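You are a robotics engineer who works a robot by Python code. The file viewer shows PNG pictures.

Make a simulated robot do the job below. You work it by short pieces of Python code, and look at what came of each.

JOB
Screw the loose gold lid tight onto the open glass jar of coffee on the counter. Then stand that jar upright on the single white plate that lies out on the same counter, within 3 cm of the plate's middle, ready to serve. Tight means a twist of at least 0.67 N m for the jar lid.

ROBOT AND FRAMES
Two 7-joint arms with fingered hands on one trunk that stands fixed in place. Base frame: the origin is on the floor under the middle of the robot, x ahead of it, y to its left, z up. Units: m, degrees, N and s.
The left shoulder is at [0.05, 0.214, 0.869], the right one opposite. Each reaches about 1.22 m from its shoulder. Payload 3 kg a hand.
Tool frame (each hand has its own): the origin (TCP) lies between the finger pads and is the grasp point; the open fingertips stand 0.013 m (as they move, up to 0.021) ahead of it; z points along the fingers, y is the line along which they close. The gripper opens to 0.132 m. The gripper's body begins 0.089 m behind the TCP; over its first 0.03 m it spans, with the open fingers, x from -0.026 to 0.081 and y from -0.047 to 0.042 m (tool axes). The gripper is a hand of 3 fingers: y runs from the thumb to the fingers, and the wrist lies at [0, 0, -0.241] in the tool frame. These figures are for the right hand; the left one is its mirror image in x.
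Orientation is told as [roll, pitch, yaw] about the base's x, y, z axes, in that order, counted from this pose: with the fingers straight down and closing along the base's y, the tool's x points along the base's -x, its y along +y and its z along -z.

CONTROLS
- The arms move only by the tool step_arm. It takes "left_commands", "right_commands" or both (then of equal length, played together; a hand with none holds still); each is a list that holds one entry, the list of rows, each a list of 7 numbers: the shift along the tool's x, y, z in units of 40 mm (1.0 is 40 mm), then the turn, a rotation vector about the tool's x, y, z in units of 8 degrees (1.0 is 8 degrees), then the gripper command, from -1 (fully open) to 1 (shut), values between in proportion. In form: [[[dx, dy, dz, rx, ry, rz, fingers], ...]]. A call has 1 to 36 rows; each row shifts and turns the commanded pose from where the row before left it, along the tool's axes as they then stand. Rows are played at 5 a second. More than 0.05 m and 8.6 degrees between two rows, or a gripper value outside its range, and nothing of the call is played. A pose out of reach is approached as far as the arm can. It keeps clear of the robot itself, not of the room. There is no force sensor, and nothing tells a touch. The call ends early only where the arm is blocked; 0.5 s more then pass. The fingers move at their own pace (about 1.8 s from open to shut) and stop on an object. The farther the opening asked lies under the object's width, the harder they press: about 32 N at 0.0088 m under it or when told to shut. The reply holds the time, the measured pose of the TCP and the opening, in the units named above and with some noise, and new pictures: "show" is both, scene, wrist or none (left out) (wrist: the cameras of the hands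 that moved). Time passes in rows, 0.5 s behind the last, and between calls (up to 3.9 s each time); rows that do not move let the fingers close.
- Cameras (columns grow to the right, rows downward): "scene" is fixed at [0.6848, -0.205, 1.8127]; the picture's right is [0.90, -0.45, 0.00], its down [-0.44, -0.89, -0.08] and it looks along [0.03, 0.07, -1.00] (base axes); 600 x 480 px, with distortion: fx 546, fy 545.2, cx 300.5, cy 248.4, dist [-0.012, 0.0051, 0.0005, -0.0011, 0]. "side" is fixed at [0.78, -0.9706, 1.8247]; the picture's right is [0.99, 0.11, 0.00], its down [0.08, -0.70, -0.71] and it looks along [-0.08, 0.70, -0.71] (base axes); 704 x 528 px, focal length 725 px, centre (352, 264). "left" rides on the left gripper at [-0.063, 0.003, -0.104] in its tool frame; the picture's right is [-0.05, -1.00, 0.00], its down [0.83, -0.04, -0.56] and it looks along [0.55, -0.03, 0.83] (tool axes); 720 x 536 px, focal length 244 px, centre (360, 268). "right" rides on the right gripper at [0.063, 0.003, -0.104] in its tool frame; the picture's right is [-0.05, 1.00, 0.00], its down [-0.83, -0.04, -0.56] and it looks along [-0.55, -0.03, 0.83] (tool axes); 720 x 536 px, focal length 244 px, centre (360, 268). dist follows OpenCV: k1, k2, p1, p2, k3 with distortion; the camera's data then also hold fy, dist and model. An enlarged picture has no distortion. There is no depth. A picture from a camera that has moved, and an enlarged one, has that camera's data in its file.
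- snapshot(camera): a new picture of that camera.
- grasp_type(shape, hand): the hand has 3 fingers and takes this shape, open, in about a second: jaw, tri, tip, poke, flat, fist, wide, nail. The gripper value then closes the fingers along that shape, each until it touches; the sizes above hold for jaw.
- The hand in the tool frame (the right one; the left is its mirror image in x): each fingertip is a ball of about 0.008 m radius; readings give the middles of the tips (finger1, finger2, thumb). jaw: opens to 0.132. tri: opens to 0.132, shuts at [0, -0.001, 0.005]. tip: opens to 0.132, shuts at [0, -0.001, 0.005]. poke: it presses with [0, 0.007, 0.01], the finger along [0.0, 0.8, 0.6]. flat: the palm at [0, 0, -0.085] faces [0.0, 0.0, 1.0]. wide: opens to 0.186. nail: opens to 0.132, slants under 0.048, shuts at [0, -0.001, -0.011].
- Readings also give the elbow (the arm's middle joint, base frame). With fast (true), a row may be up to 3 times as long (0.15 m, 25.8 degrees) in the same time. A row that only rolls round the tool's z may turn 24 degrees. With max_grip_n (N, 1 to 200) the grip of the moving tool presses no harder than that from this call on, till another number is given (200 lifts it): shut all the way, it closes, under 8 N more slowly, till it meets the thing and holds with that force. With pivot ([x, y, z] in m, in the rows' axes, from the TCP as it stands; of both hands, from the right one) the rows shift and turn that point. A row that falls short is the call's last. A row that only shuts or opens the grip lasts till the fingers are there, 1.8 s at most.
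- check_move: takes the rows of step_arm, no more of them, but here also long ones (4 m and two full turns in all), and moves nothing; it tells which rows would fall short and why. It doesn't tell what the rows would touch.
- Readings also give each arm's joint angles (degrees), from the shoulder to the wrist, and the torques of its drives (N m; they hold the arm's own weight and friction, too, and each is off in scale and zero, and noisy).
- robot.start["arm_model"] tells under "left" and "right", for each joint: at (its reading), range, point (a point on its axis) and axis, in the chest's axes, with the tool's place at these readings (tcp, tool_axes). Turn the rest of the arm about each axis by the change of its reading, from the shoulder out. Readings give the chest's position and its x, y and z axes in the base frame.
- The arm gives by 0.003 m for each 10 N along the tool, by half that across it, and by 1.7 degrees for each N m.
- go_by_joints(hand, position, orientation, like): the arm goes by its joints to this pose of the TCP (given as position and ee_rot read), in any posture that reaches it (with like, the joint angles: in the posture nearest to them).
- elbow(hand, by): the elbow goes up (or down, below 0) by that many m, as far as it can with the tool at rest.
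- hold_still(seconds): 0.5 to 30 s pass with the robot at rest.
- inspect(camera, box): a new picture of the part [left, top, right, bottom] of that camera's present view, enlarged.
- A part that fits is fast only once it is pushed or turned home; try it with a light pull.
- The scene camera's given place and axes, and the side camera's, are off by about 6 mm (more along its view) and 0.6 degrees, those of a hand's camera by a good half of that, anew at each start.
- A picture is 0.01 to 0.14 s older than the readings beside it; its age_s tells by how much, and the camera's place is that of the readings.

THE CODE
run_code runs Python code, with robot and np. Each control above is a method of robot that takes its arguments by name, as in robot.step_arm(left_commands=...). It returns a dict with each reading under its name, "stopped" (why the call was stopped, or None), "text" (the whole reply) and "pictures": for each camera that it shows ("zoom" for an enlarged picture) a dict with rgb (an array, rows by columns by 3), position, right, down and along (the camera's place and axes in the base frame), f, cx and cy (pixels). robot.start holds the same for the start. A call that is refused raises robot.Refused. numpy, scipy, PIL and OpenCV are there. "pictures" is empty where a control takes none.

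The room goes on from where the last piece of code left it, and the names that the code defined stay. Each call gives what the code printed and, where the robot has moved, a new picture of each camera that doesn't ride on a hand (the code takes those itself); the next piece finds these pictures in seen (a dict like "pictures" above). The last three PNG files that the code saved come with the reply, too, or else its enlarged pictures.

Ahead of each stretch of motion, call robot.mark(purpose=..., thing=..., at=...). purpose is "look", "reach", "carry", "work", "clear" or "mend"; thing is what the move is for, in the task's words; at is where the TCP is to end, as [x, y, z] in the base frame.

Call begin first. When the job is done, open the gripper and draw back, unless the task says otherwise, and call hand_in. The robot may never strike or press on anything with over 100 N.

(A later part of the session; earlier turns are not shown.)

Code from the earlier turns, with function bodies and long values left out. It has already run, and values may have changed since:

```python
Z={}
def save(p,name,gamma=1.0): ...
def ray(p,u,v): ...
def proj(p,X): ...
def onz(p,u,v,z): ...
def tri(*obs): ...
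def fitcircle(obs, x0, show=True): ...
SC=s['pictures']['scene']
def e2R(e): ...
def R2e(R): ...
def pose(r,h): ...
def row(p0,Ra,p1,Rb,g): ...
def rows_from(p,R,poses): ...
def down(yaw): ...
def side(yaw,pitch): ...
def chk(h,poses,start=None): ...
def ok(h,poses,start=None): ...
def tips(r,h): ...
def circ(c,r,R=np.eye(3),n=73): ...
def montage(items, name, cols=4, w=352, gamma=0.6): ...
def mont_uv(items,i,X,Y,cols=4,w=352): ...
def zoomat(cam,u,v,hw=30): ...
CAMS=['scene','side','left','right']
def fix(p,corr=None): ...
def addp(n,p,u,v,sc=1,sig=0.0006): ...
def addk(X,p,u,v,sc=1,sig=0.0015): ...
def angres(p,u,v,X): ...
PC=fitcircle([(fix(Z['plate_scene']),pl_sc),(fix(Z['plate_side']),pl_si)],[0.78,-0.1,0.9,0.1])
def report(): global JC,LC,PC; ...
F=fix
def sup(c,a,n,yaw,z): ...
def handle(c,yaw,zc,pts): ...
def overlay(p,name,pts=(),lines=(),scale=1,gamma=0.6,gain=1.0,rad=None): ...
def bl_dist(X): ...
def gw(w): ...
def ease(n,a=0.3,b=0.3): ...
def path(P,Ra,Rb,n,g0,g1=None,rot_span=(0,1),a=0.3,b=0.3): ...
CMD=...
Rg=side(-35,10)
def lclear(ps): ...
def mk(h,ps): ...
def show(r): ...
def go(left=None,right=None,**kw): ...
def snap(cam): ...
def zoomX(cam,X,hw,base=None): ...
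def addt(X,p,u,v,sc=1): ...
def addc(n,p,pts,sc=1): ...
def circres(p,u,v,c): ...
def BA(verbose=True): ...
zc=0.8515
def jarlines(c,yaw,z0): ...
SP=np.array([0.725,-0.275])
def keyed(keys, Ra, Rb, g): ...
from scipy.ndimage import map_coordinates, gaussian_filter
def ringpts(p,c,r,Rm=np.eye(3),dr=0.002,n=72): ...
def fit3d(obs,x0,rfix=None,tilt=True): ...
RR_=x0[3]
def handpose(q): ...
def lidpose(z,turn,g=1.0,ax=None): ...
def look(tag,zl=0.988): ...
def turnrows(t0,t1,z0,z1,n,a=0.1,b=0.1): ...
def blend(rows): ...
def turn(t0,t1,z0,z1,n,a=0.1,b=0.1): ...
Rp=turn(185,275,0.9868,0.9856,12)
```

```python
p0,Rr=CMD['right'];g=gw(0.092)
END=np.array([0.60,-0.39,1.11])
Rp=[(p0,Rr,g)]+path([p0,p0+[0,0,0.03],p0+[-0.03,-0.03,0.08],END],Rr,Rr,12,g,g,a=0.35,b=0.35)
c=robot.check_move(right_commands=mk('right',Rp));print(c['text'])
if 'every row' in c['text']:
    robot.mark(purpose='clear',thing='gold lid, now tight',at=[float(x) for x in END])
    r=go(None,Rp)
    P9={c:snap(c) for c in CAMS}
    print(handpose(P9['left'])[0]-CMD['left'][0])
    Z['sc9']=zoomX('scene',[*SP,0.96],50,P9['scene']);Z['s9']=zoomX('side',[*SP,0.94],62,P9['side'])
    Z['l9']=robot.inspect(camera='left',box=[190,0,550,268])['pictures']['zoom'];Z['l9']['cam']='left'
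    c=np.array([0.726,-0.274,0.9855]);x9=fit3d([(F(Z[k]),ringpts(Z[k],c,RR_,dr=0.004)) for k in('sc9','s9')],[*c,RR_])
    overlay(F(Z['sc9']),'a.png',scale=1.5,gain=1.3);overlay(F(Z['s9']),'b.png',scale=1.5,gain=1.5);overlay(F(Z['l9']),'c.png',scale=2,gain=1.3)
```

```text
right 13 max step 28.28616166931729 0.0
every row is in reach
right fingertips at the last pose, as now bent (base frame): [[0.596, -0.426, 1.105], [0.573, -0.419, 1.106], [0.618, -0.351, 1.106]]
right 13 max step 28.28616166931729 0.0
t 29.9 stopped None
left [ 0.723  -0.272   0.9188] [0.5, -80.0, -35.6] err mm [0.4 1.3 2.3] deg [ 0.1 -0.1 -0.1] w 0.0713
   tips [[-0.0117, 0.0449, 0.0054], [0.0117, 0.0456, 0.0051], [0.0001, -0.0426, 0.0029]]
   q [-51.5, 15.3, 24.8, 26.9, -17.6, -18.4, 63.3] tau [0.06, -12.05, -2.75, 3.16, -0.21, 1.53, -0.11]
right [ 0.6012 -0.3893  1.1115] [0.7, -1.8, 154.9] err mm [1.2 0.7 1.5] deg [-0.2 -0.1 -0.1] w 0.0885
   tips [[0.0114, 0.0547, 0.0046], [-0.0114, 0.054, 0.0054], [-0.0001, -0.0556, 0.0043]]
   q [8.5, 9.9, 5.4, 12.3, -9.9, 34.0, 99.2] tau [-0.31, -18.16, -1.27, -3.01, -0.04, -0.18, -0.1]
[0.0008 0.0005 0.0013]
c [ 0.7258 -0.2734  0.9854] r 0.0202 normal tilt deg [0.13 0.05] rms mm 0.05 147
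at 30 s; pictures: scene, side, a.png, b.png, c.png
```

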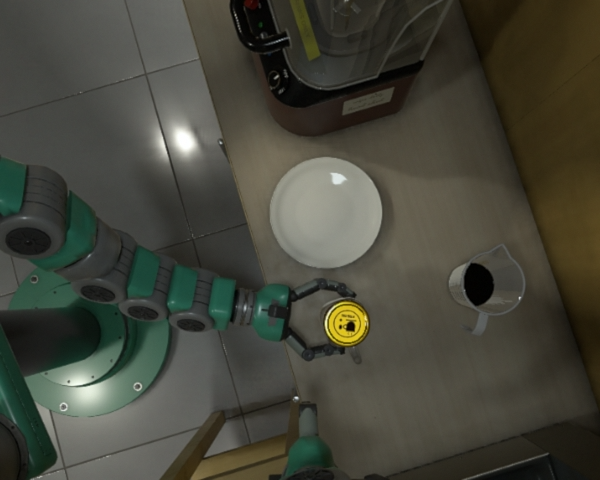

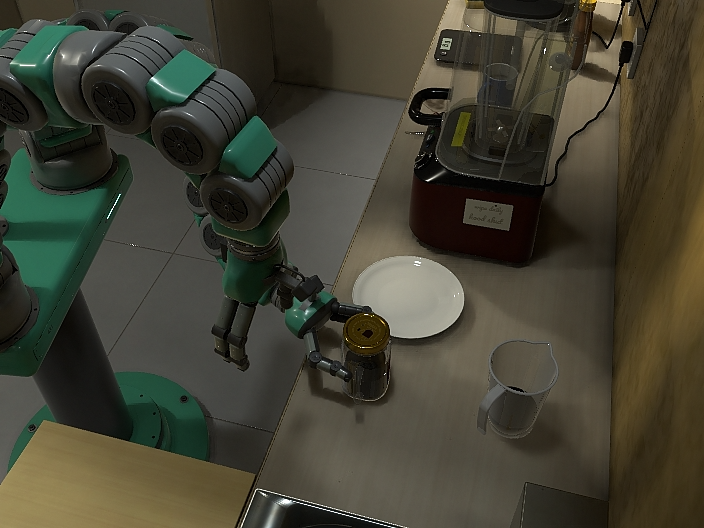

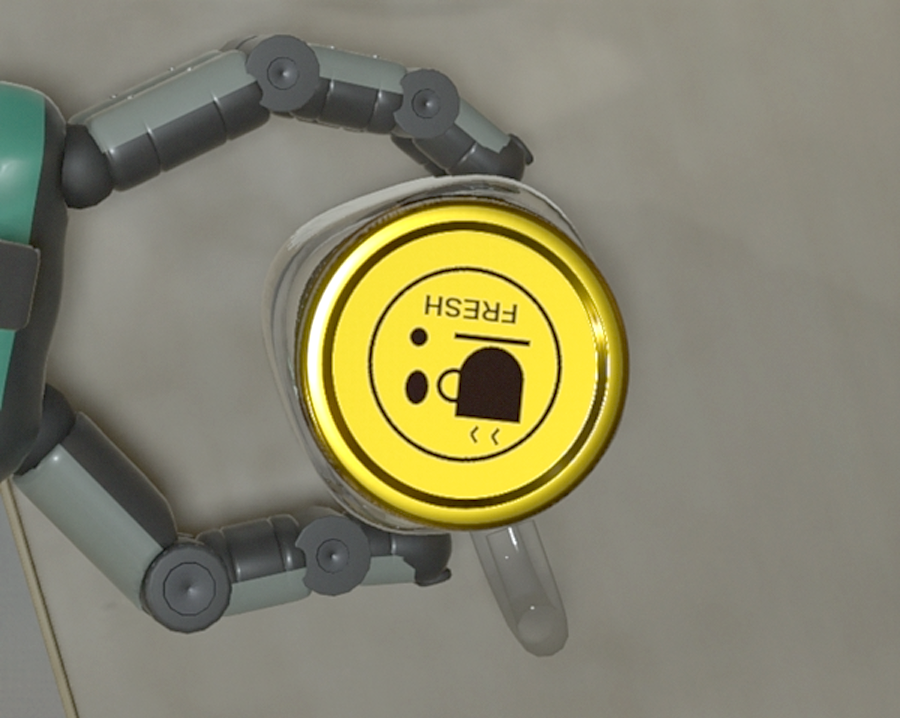

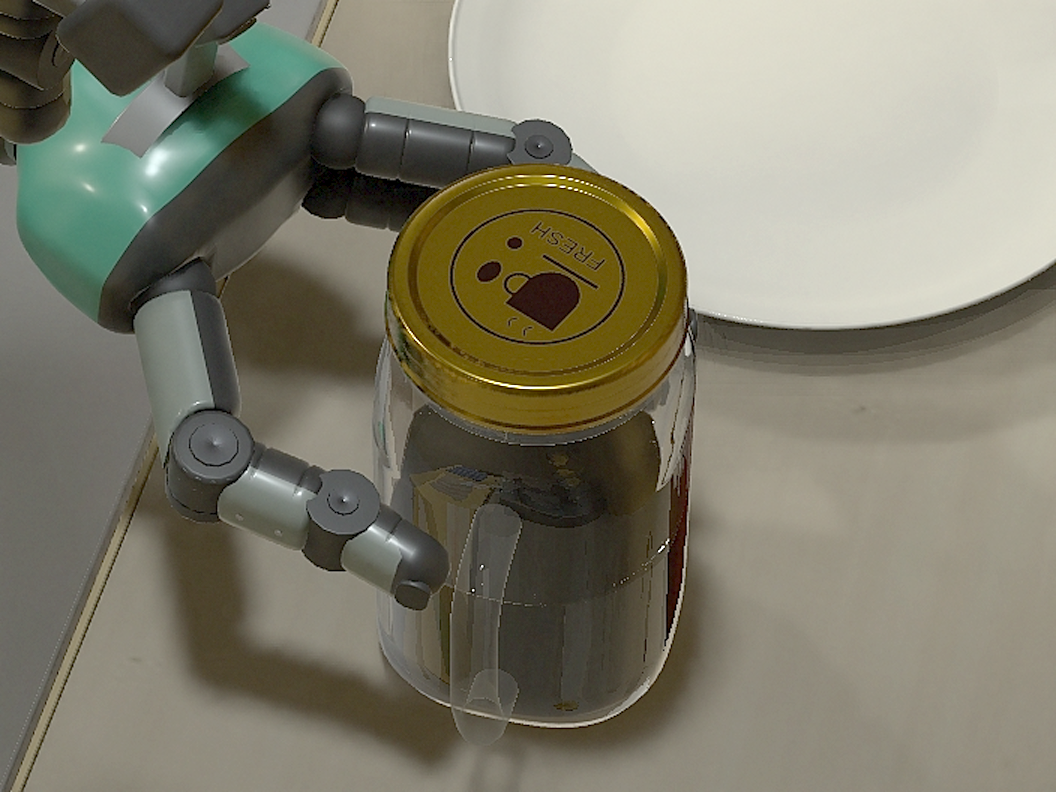

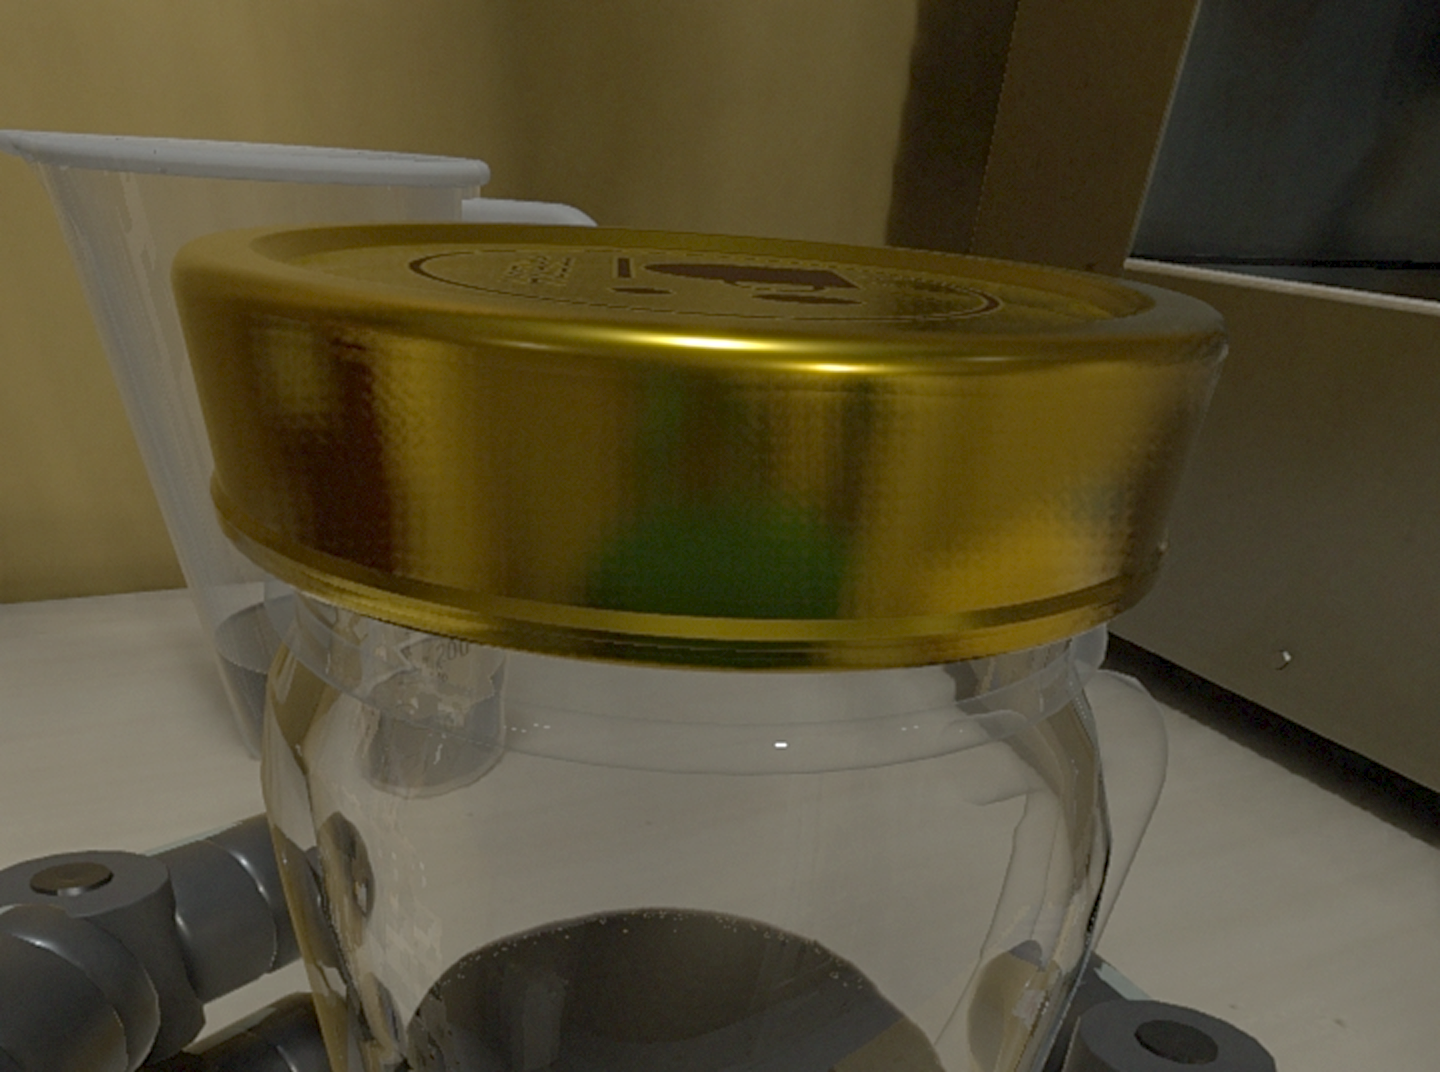

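```python
def warp(p,h,xs,ys):
    X,Y=np.meshgrid(xs,ys);uv=proj(F(p),np.stack([X.ravel(),Y.ravel(),np.full(X.size,h)],1))
    g=p['rgb'].astype(float).mean(2);return gaussian_filter(map_coordinates(g,[uv[:,1],uv[:,0]],order=1).reshape(X.shape),2)
def hp(a): a=a-gaussian_filter(a,14);return (a-a.mean())/a.std()
n0=onz(F(Z['plate_scene']),290,325,0.857);print(n0,PC)
xs=np.arange(n0[0]-0.03,n0[0]+0.03,0.0005);ys=np.arange(n0[1]-0.018,n0[1]+0.025,0.0005)
for h in np.arange(0.851,0.866,0.001): print(round(h-zc,4),round(float((hp(warp(Z['plate_scene'],h,xs,ys))*hp(warp(Z['plate_side'],h,xs,ys))).mean()),4),end=' | ')
Z['plate9']=robot.inspect(camera='scene',box=[250,150,405,274])['pictures']['zoom'];Z['plate9']['cam']='scene'
overlay(F(Z['plate9']),'a.png',lines=[circ(PC[:3],PC[3])],pts=[PC[:3]])
```

```text
[ 0.7673 -0.1241  0.857 ] [ 0.7849 -0.0912  0.871   0.0992]
-0.0005 0.7423 | 0.0005 0.8017 | 0.0015 0.8569 | 0.0025 0.9051 | 0.0035 0.9442 | 0.0045 0.9722 | 0.0055 0.9873 | 0.0065 0.9881 | 0.0075 0.974 | 0.0085 0.9449 | 0.0095 0.9017 | 0.0105 0.8473 | 0.0115 0.7839 | 0.0125 0.7139 | 0.0135 0.6399 | 0.0145 0.564 |
at 30 s; pictures: a.png
```

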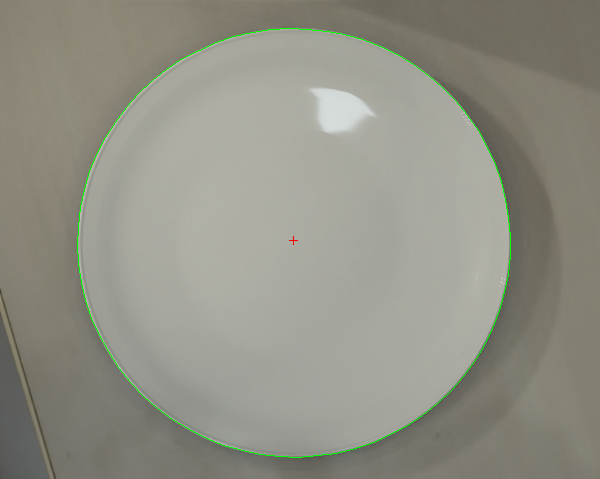

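```python
p0=CMD['left'][0];TP=np.array([PC[0]-0.0024,PC[1]+0.0006,0.9235])
d=(TP-p0)*[1,1,0]
Lp=path([p0,p0+0.02*d+[0,0,0.018],p0+0.2*d+[0,0,0.039],p0+0.5*d+[0,0,0.044],p0+0.85*d+[0,0,0.037],TP-0.012*d+[0,0,0.012],TP],Rg,Rg,18,1.0,a=0.25,b=0.5)
c=robot.check_move(left_commands=mk('left',Lp));print(c['text'])
if 'every row' in c['text']:
    robot.mark(purpose='carry',thing='closed glass jar of coffee to the middle of the white plate',at=[float(x) for x in TP])
    r=go(Lp)
    P10={c:snap(c) for c in CAMS}
    print(handpose(P10['left'])[0]-CMD['left'][0])
    Z['sc10']=zoomX('scene',[*PC[:2],0.93],70,P10['scene']);Z['s10']=zoomX('side',[*PC[:2],0.92],66,P10['side'])
    c=np.array([PC[0],PC[1],0.9915]);x10=fit3d([(F(Z[k]),ringpts(Z[k],c,RR_,dr=0.004)) for k in('sc10','s10')],[*c,RR_])
    overlay(F(Z['sc10']),'a.png',lines=[circ(PC[:3],PC[3])],scale=1.5);overlay(F(Z['s10']),'b.png',lines=[circ(PC[:3],PC[3])],scale=1.5,gain=1.3)
```

```text
left 18 max step 18.638858339461045 0.0
every row is in reach
left fingertips at the last pose, as now bent (base frame): [[0.814, -0.058, 0.935], [0.811, -0.054, 0.911], [0.76, -0.127, 0.923]]
left 18 max step 18.638858339461045 0.0
t 33.8 stopped None
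left [ 0.7832 -0.0905  0.924 ] [0.2, -80.0, -35.2] err mm [0.7 0.1 0.5] deg [ 0. -0. -0.] w 0.071
   tips [[-0.0117, 0.0449, 0.0054], [0.0117, 0.0456, 0.0051], [0.0001, -0.0426, 0.0029]]
   q [-29.9, 14.4, 28.8, 28.0, -44.7, -15.3, 68.4] tau [1.04, -19.43, -3.44, -1.13, -0.62, -1.78, -0.07]
right [ 0.6013 -0.3892  1.1112] [0.7, -1.9, 154.9] err mm [1.3 0.8 1.2] deg [-0.2  0.  -0.1] w 0.0885
   tips [[0.0114, 0.0547, 0.0046], [-0.0114, 0.054, 0.0054], [-0.0001, -0.0556, 0.0043]]
   q [8.5, 10.0, 5.4, 12.3, -9.9, 34.1, 99.3] tau [-0.23, -18.17, -0.82, -3.52, -0.02, 0.0, -0.09]
[0.0006 0.0001 0.0007]
c [ 0.7856 -0.0917  0.9913] r 0.0202 normal tilt deg [ 0.09 -0.23] rms mm 0.06 99
at 34 s; pictures: scene, side, a.png, b.png
```

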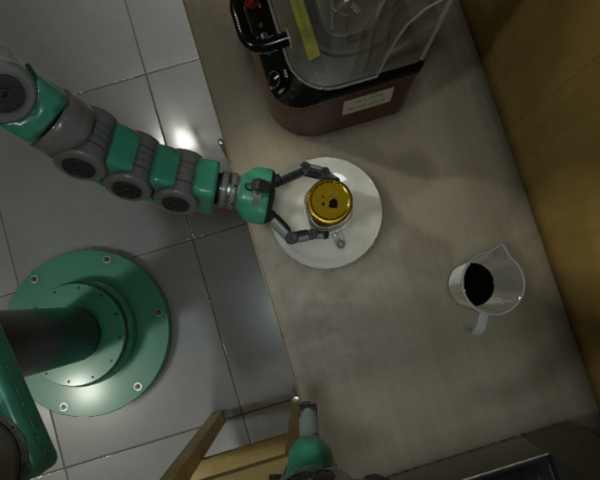

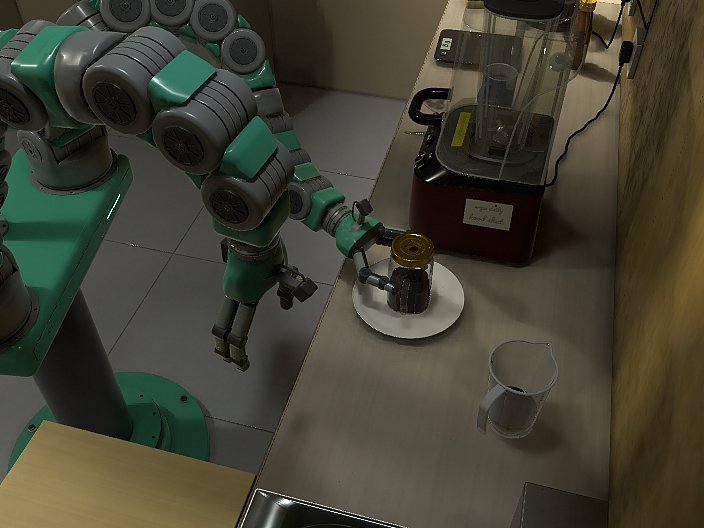

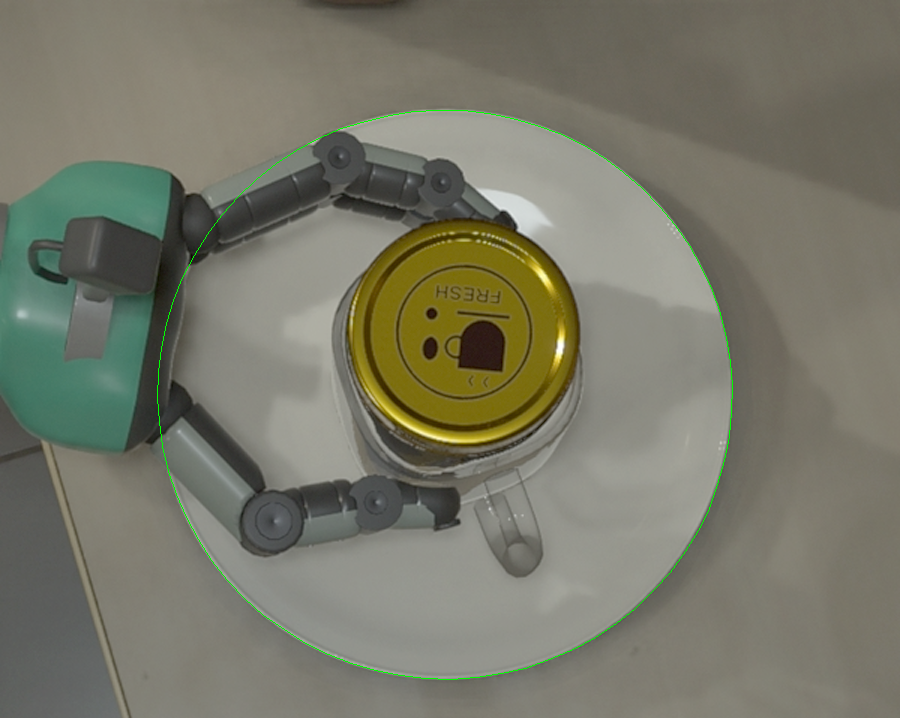

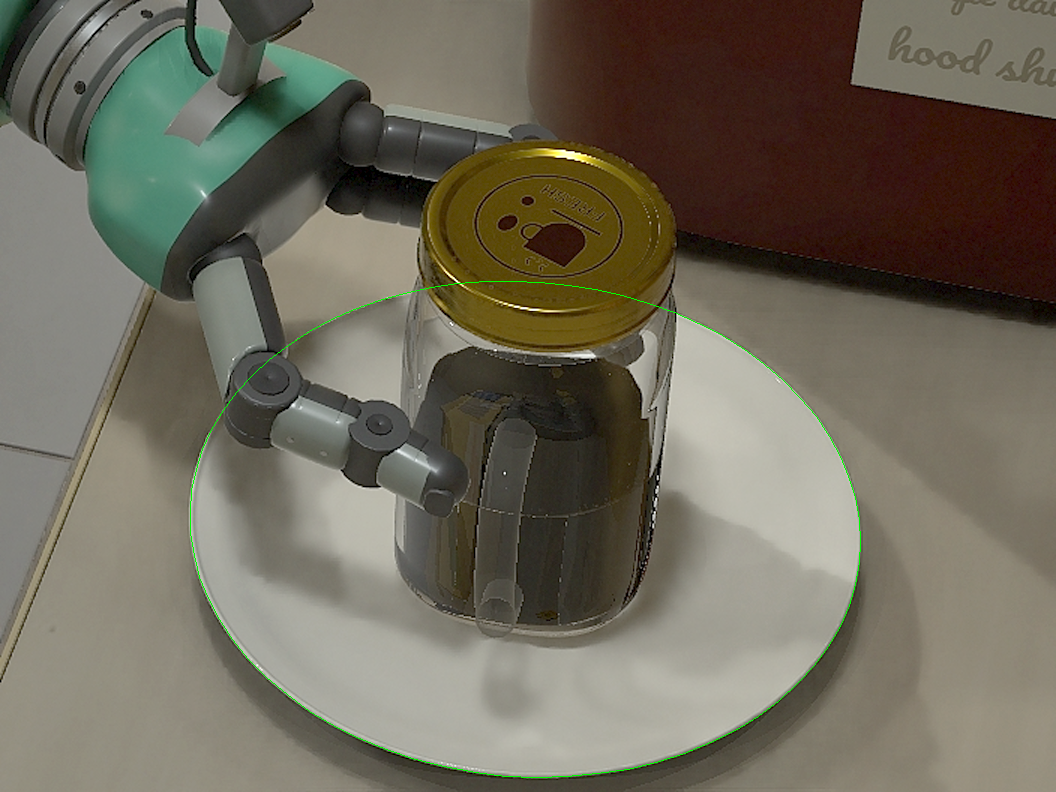

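```python
p0=CMD['left'][0]+[0,0,-0.0006];g=gw(0.112);zt=Rg[:,2]
END=np.array([0.60,0.0,1.01])
Lp=[(p0,Rg,1.0),(p0,Rg,g)]+path([p0,p0-0.04*zt,p0-0.085*zt+[0,0,0.006],END],Rg,Rg,12,g,gw(0.125),a=0.35,b=0.35)
lclear(Lp[1::2])
c=robot.check_move(left_commands=mk('left',Lp));print(c['text'])
if 'every row' in c['text']:
    robot.mark(purpose='clear',thing='closed glass jar of coffee on the white plate',at=[float(x) for x in END])
    r=go(Lp)
    P11={c:snap(c) for c in CAMS}
    Z['sc11']=zoomX('scene',[*PC[:2],0.93],70,P11['scene']);Z['s11']=zoomX('side',[*PC[:2],0.92],66,P11['side'])
    c=np.array([PC[0],PC[1],0.9912]);x11=fit3d([(F(Z[k]),ringpts(Z[k],c,RR_,dr=0.004)) for k in('sc11','s11')],[*c,RR_])
    print('off plate middle mm',np.linalg.norm(x11[:2]-PC[:2])*1000)
    overlay(F(Z['sc11']),'a.png',lines=[circ(PC[:3],PC[3])],scale=1.5);overlay(F(Z['s11']),'b.png',scale=1.5,gain=1.3)
    dd=np.abs(P11['scene']['rgb'].astype(int)-SC['rgb'].astype(int)).astype(np.uint8);save(np.clip(dd*3.,0,255),'c.png')
```

```text
[ 0.7825 -0.0906  0.9229] [0.06  0.06  0.091 0.116 0.118 0.143] 0.895
[ 0.7679 -0.0804  0.9255] [0.054 0.061 0.096 0.119 0.128 0.155] 0.898
[ 0.7329 -0.0551  0.9357] [0.042 0.068 0.113 0.135 0.157 0.185] 0.908
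[ 0.693  -0.0321  0.9534] [0.051 0.09  0.139 0.159 0.192 0.223] 0.926
[ 0.6521 -0.0141  0.9757] [0.074 0.123 0.175 0.193 0.231 0.263] 0.948
[ 0.6152 -0.0029  0.9993] [0.103 0.157 0.209 0.227 0.267 0.3  ] 0.971
[ 0.6  -0.    1.01] [0.117 0.171 0.223 0.242 0.282 0.316] 0.982
left 14 max step 25.147619856326713 0.0
left hand would fall short: row 10, 11, 12, 13, 14 (row 10: joint 4 at its end (1 is at the shoulder); short by 0.025 m and 0.0 degrees; no clear posture reaches the last pose from here; it does with the tool turned by [-4.0, 3.0, -30.0] degrees about the base axes)
left fingertips at the last pose, as now bent (base frame): [[0.632, 0.033, 1.021], [0.629, 0.036, 0.998], [0.578, -0.037, 1.01]]
at 34 s; pictures: scene, side
```

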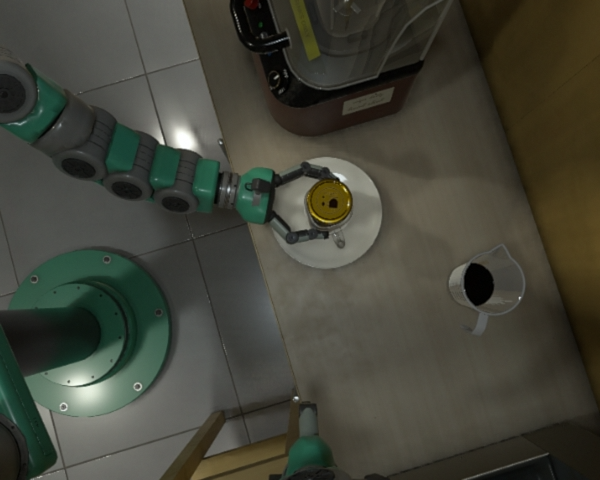

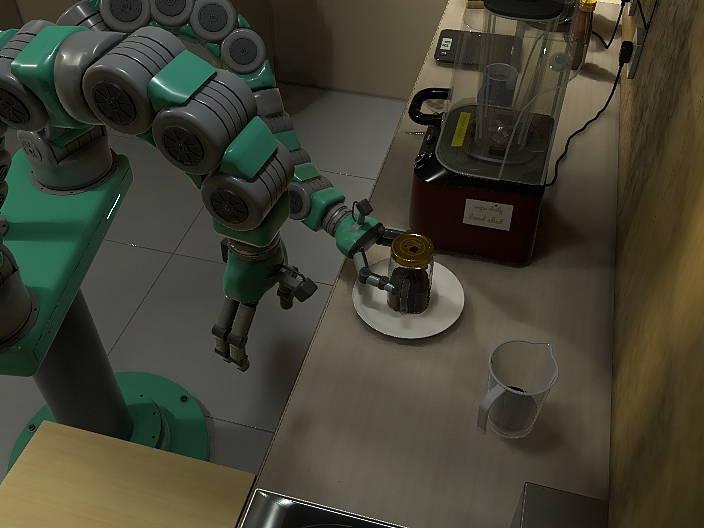

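```python
END=np.array([0.62,-0.01,1.02])
Lp=[(p0,Rg,1.0),(p0,Rg,g)]+path([p0,p0-0.04*zt,p0-0.085*zt+[0,0,0.008],END],Rg,side(-33,48),13,g,gw(0.125),rot_span=(0.15,1),a=0.35,b=0.35)
lclear(Lp[1::2])
c=robot.check_move(left_commands=mk('left',Lp));print(c['text'])
if 'every row' in c['text']:
    robot.mark(purpose='clear',thing='closed glass jar of coffee on the white plate',at=[float(x) for x in END])
    r=go(Lp)
    P11={c:snap(c) for c in CAMS}
    Z['sc11']=zoomX('scene',[*PC[:2],0.93],70,P11['scene']);Z['s11']=zoomX('side',[*PC[:2],0.92],66,P11['side'])
    c=np.array([PC[0],PC[1],0.9912]);x11=fit3d([(F(Z[k]),ringpts(Z[k],c,RR_,dr=0.004)) for k in('sc11','s11')],[*c,RR_])
    print('off plate middle mm',np.linalg.norm(x11[:2]-PC[:2])*1000)
    overlay(F(Z['sc11']),'a.png',lines=[circ(PC[:3],PC[3])],scale=1.5);overlay(F(Z['s11']),'b.png',scale=1.5,gain=1.3)
    dd=np.abs(P11['scene']['rgb'].astype(int)-SC['rgb'].astype(int)).astype(np.uint8);save(np.clip(dd*3.,0,255),'c.png')
```

```text
[ 0.7825 -0.0906  0.9229] [0.06  0.06  0.091 0.116 0.118 0.143] 0.895
[ 0.7707 -0.0824  0.9248] [0.055 0.06  0.095 0.119 0.126 0.153] 0.897
[ 0.7415 -0.0616  0.9327] [0.044 0.065 0.108 0.128 0.148 0.176] 0.909
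[ 0.7081 -0.0398  0.9489] [0.046 0.081 0.125 0.139 0.171 0.198] 0.924
[ 0.6749 -0.0247  0.9707] [0.062 0.101 0.146 0.153 0.191 0.216] 0.944
[ 0.6432 -0.014   0.9971] [0.083 0.125 0.168 0.167 0.208 0.23 ] 0.97
[ 0.6228 -0.0103  1.0171] [0.101 0.142 0.182 0.178 0.217 0.238] 0.989
left 15 max step 22.124501424206564 4.618245095369785
every row is in reach
left fingertips at the last pose, as now bent (base frame): [[0.655, 0.021, 1.025], [0.641, 0.032, 1.008], [0.599, -0.047, 1.018]]
left 15 max step 22.124501424206564 4.618245095369785
t 38.3 stopped None
left [ 0.6199 -0.0091  1.0191] [-0.1, -42.3, -32.9] err mm [-0.1  0.9 -0.9] deg [-0.2 -0.2  0. ] w 0.1248
   tips [[-0.0117, 0.0708, 0.005], [0.0116, 0.0704, 0.0046], [-0.0004, -0.0708, 0.0051]]
   q [-18.8, 3.0, 7.2, 30.5, 2.3, 2.9, 66.2] tau [0.1, -14.17, -0.65, -3.37, 0.22, -0.87, -0.09]
right [ 0.6013 -0.3892  1.1112] [0.7, -1.9, 154.9] err mm [1.3 0.8 1.2] deg [-0.2  0.  -0.1] w 0.0885
   tips [[0.0114, 0.0547, 0.0046], [-0.0114, 0.054, 0.0054], [-0.0001, -0.0556, 0.0043]]
   q [8.5, 10.0, 5.4, 12.3, -9.9, 34.1, 99.3] tau [-0.01, -17.62, -0.99, -3.61, -0.02, 0.04, -0.1]
c [ 0.7857 -0.0917  0.9913] r 0.0202 normal tilt deg [-0.26 -0.61] rms mm 0.05 98
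off plate middle mm 0.8612818557004286
at 38 s; pictures: scene, side, a.png, b.png, c.png
```

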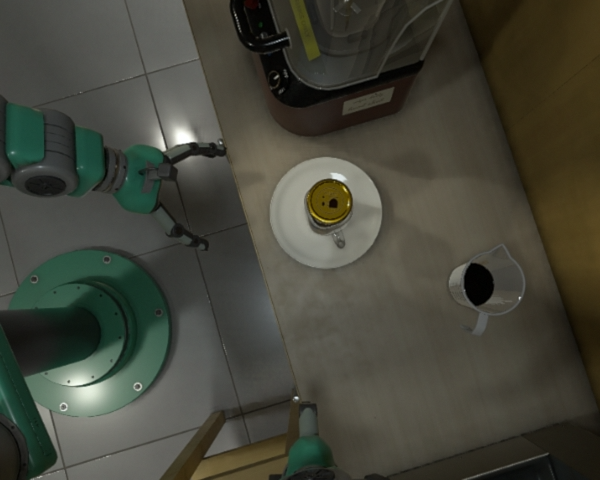

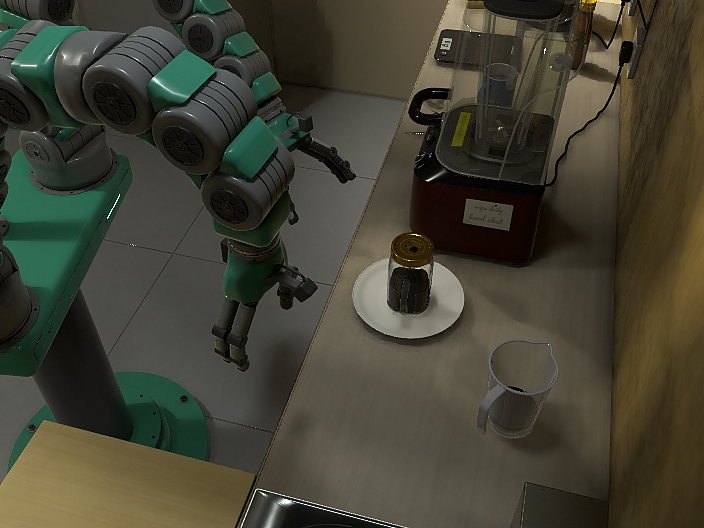

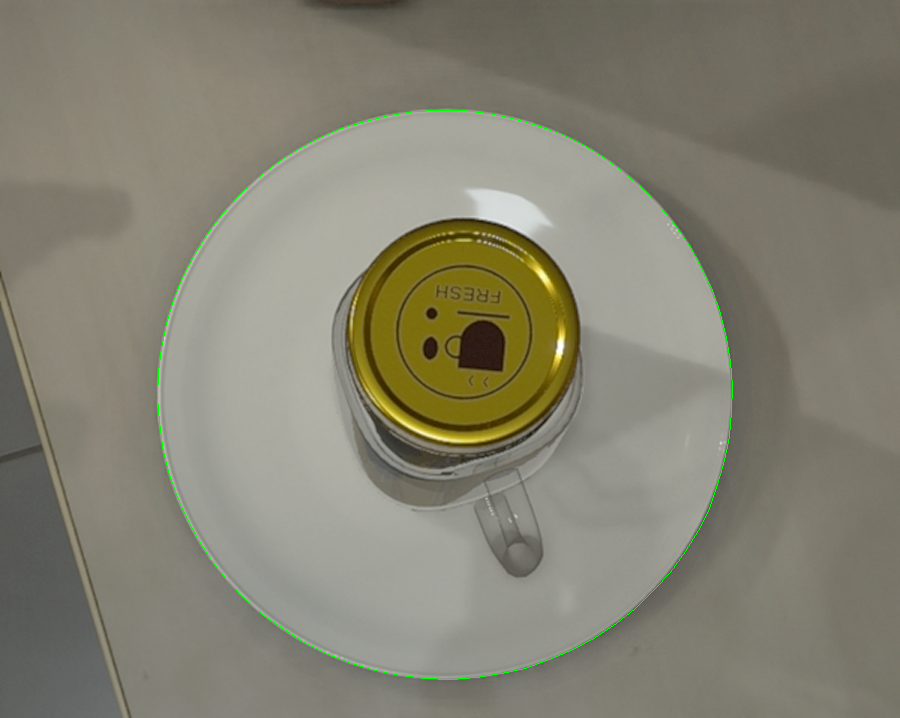

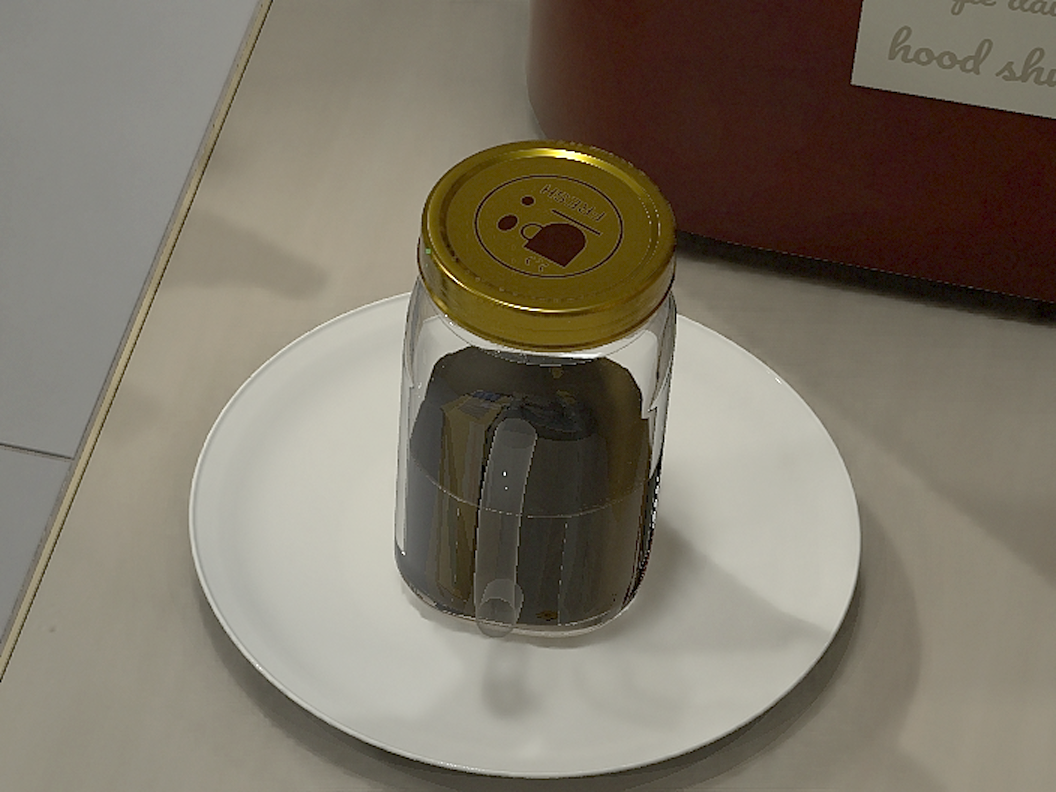

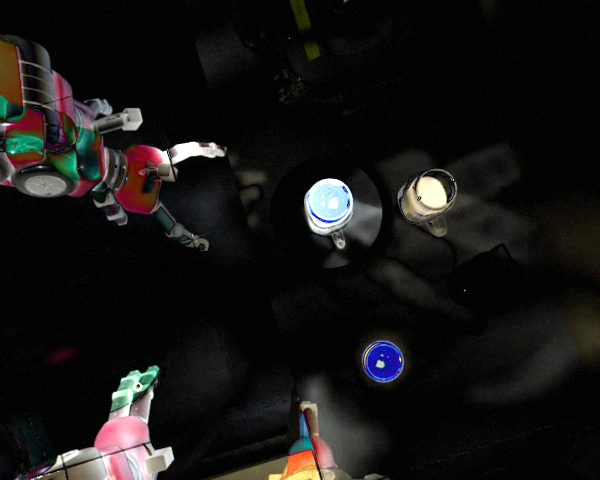

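Request:
hand_in()

```text
Handed in.
```

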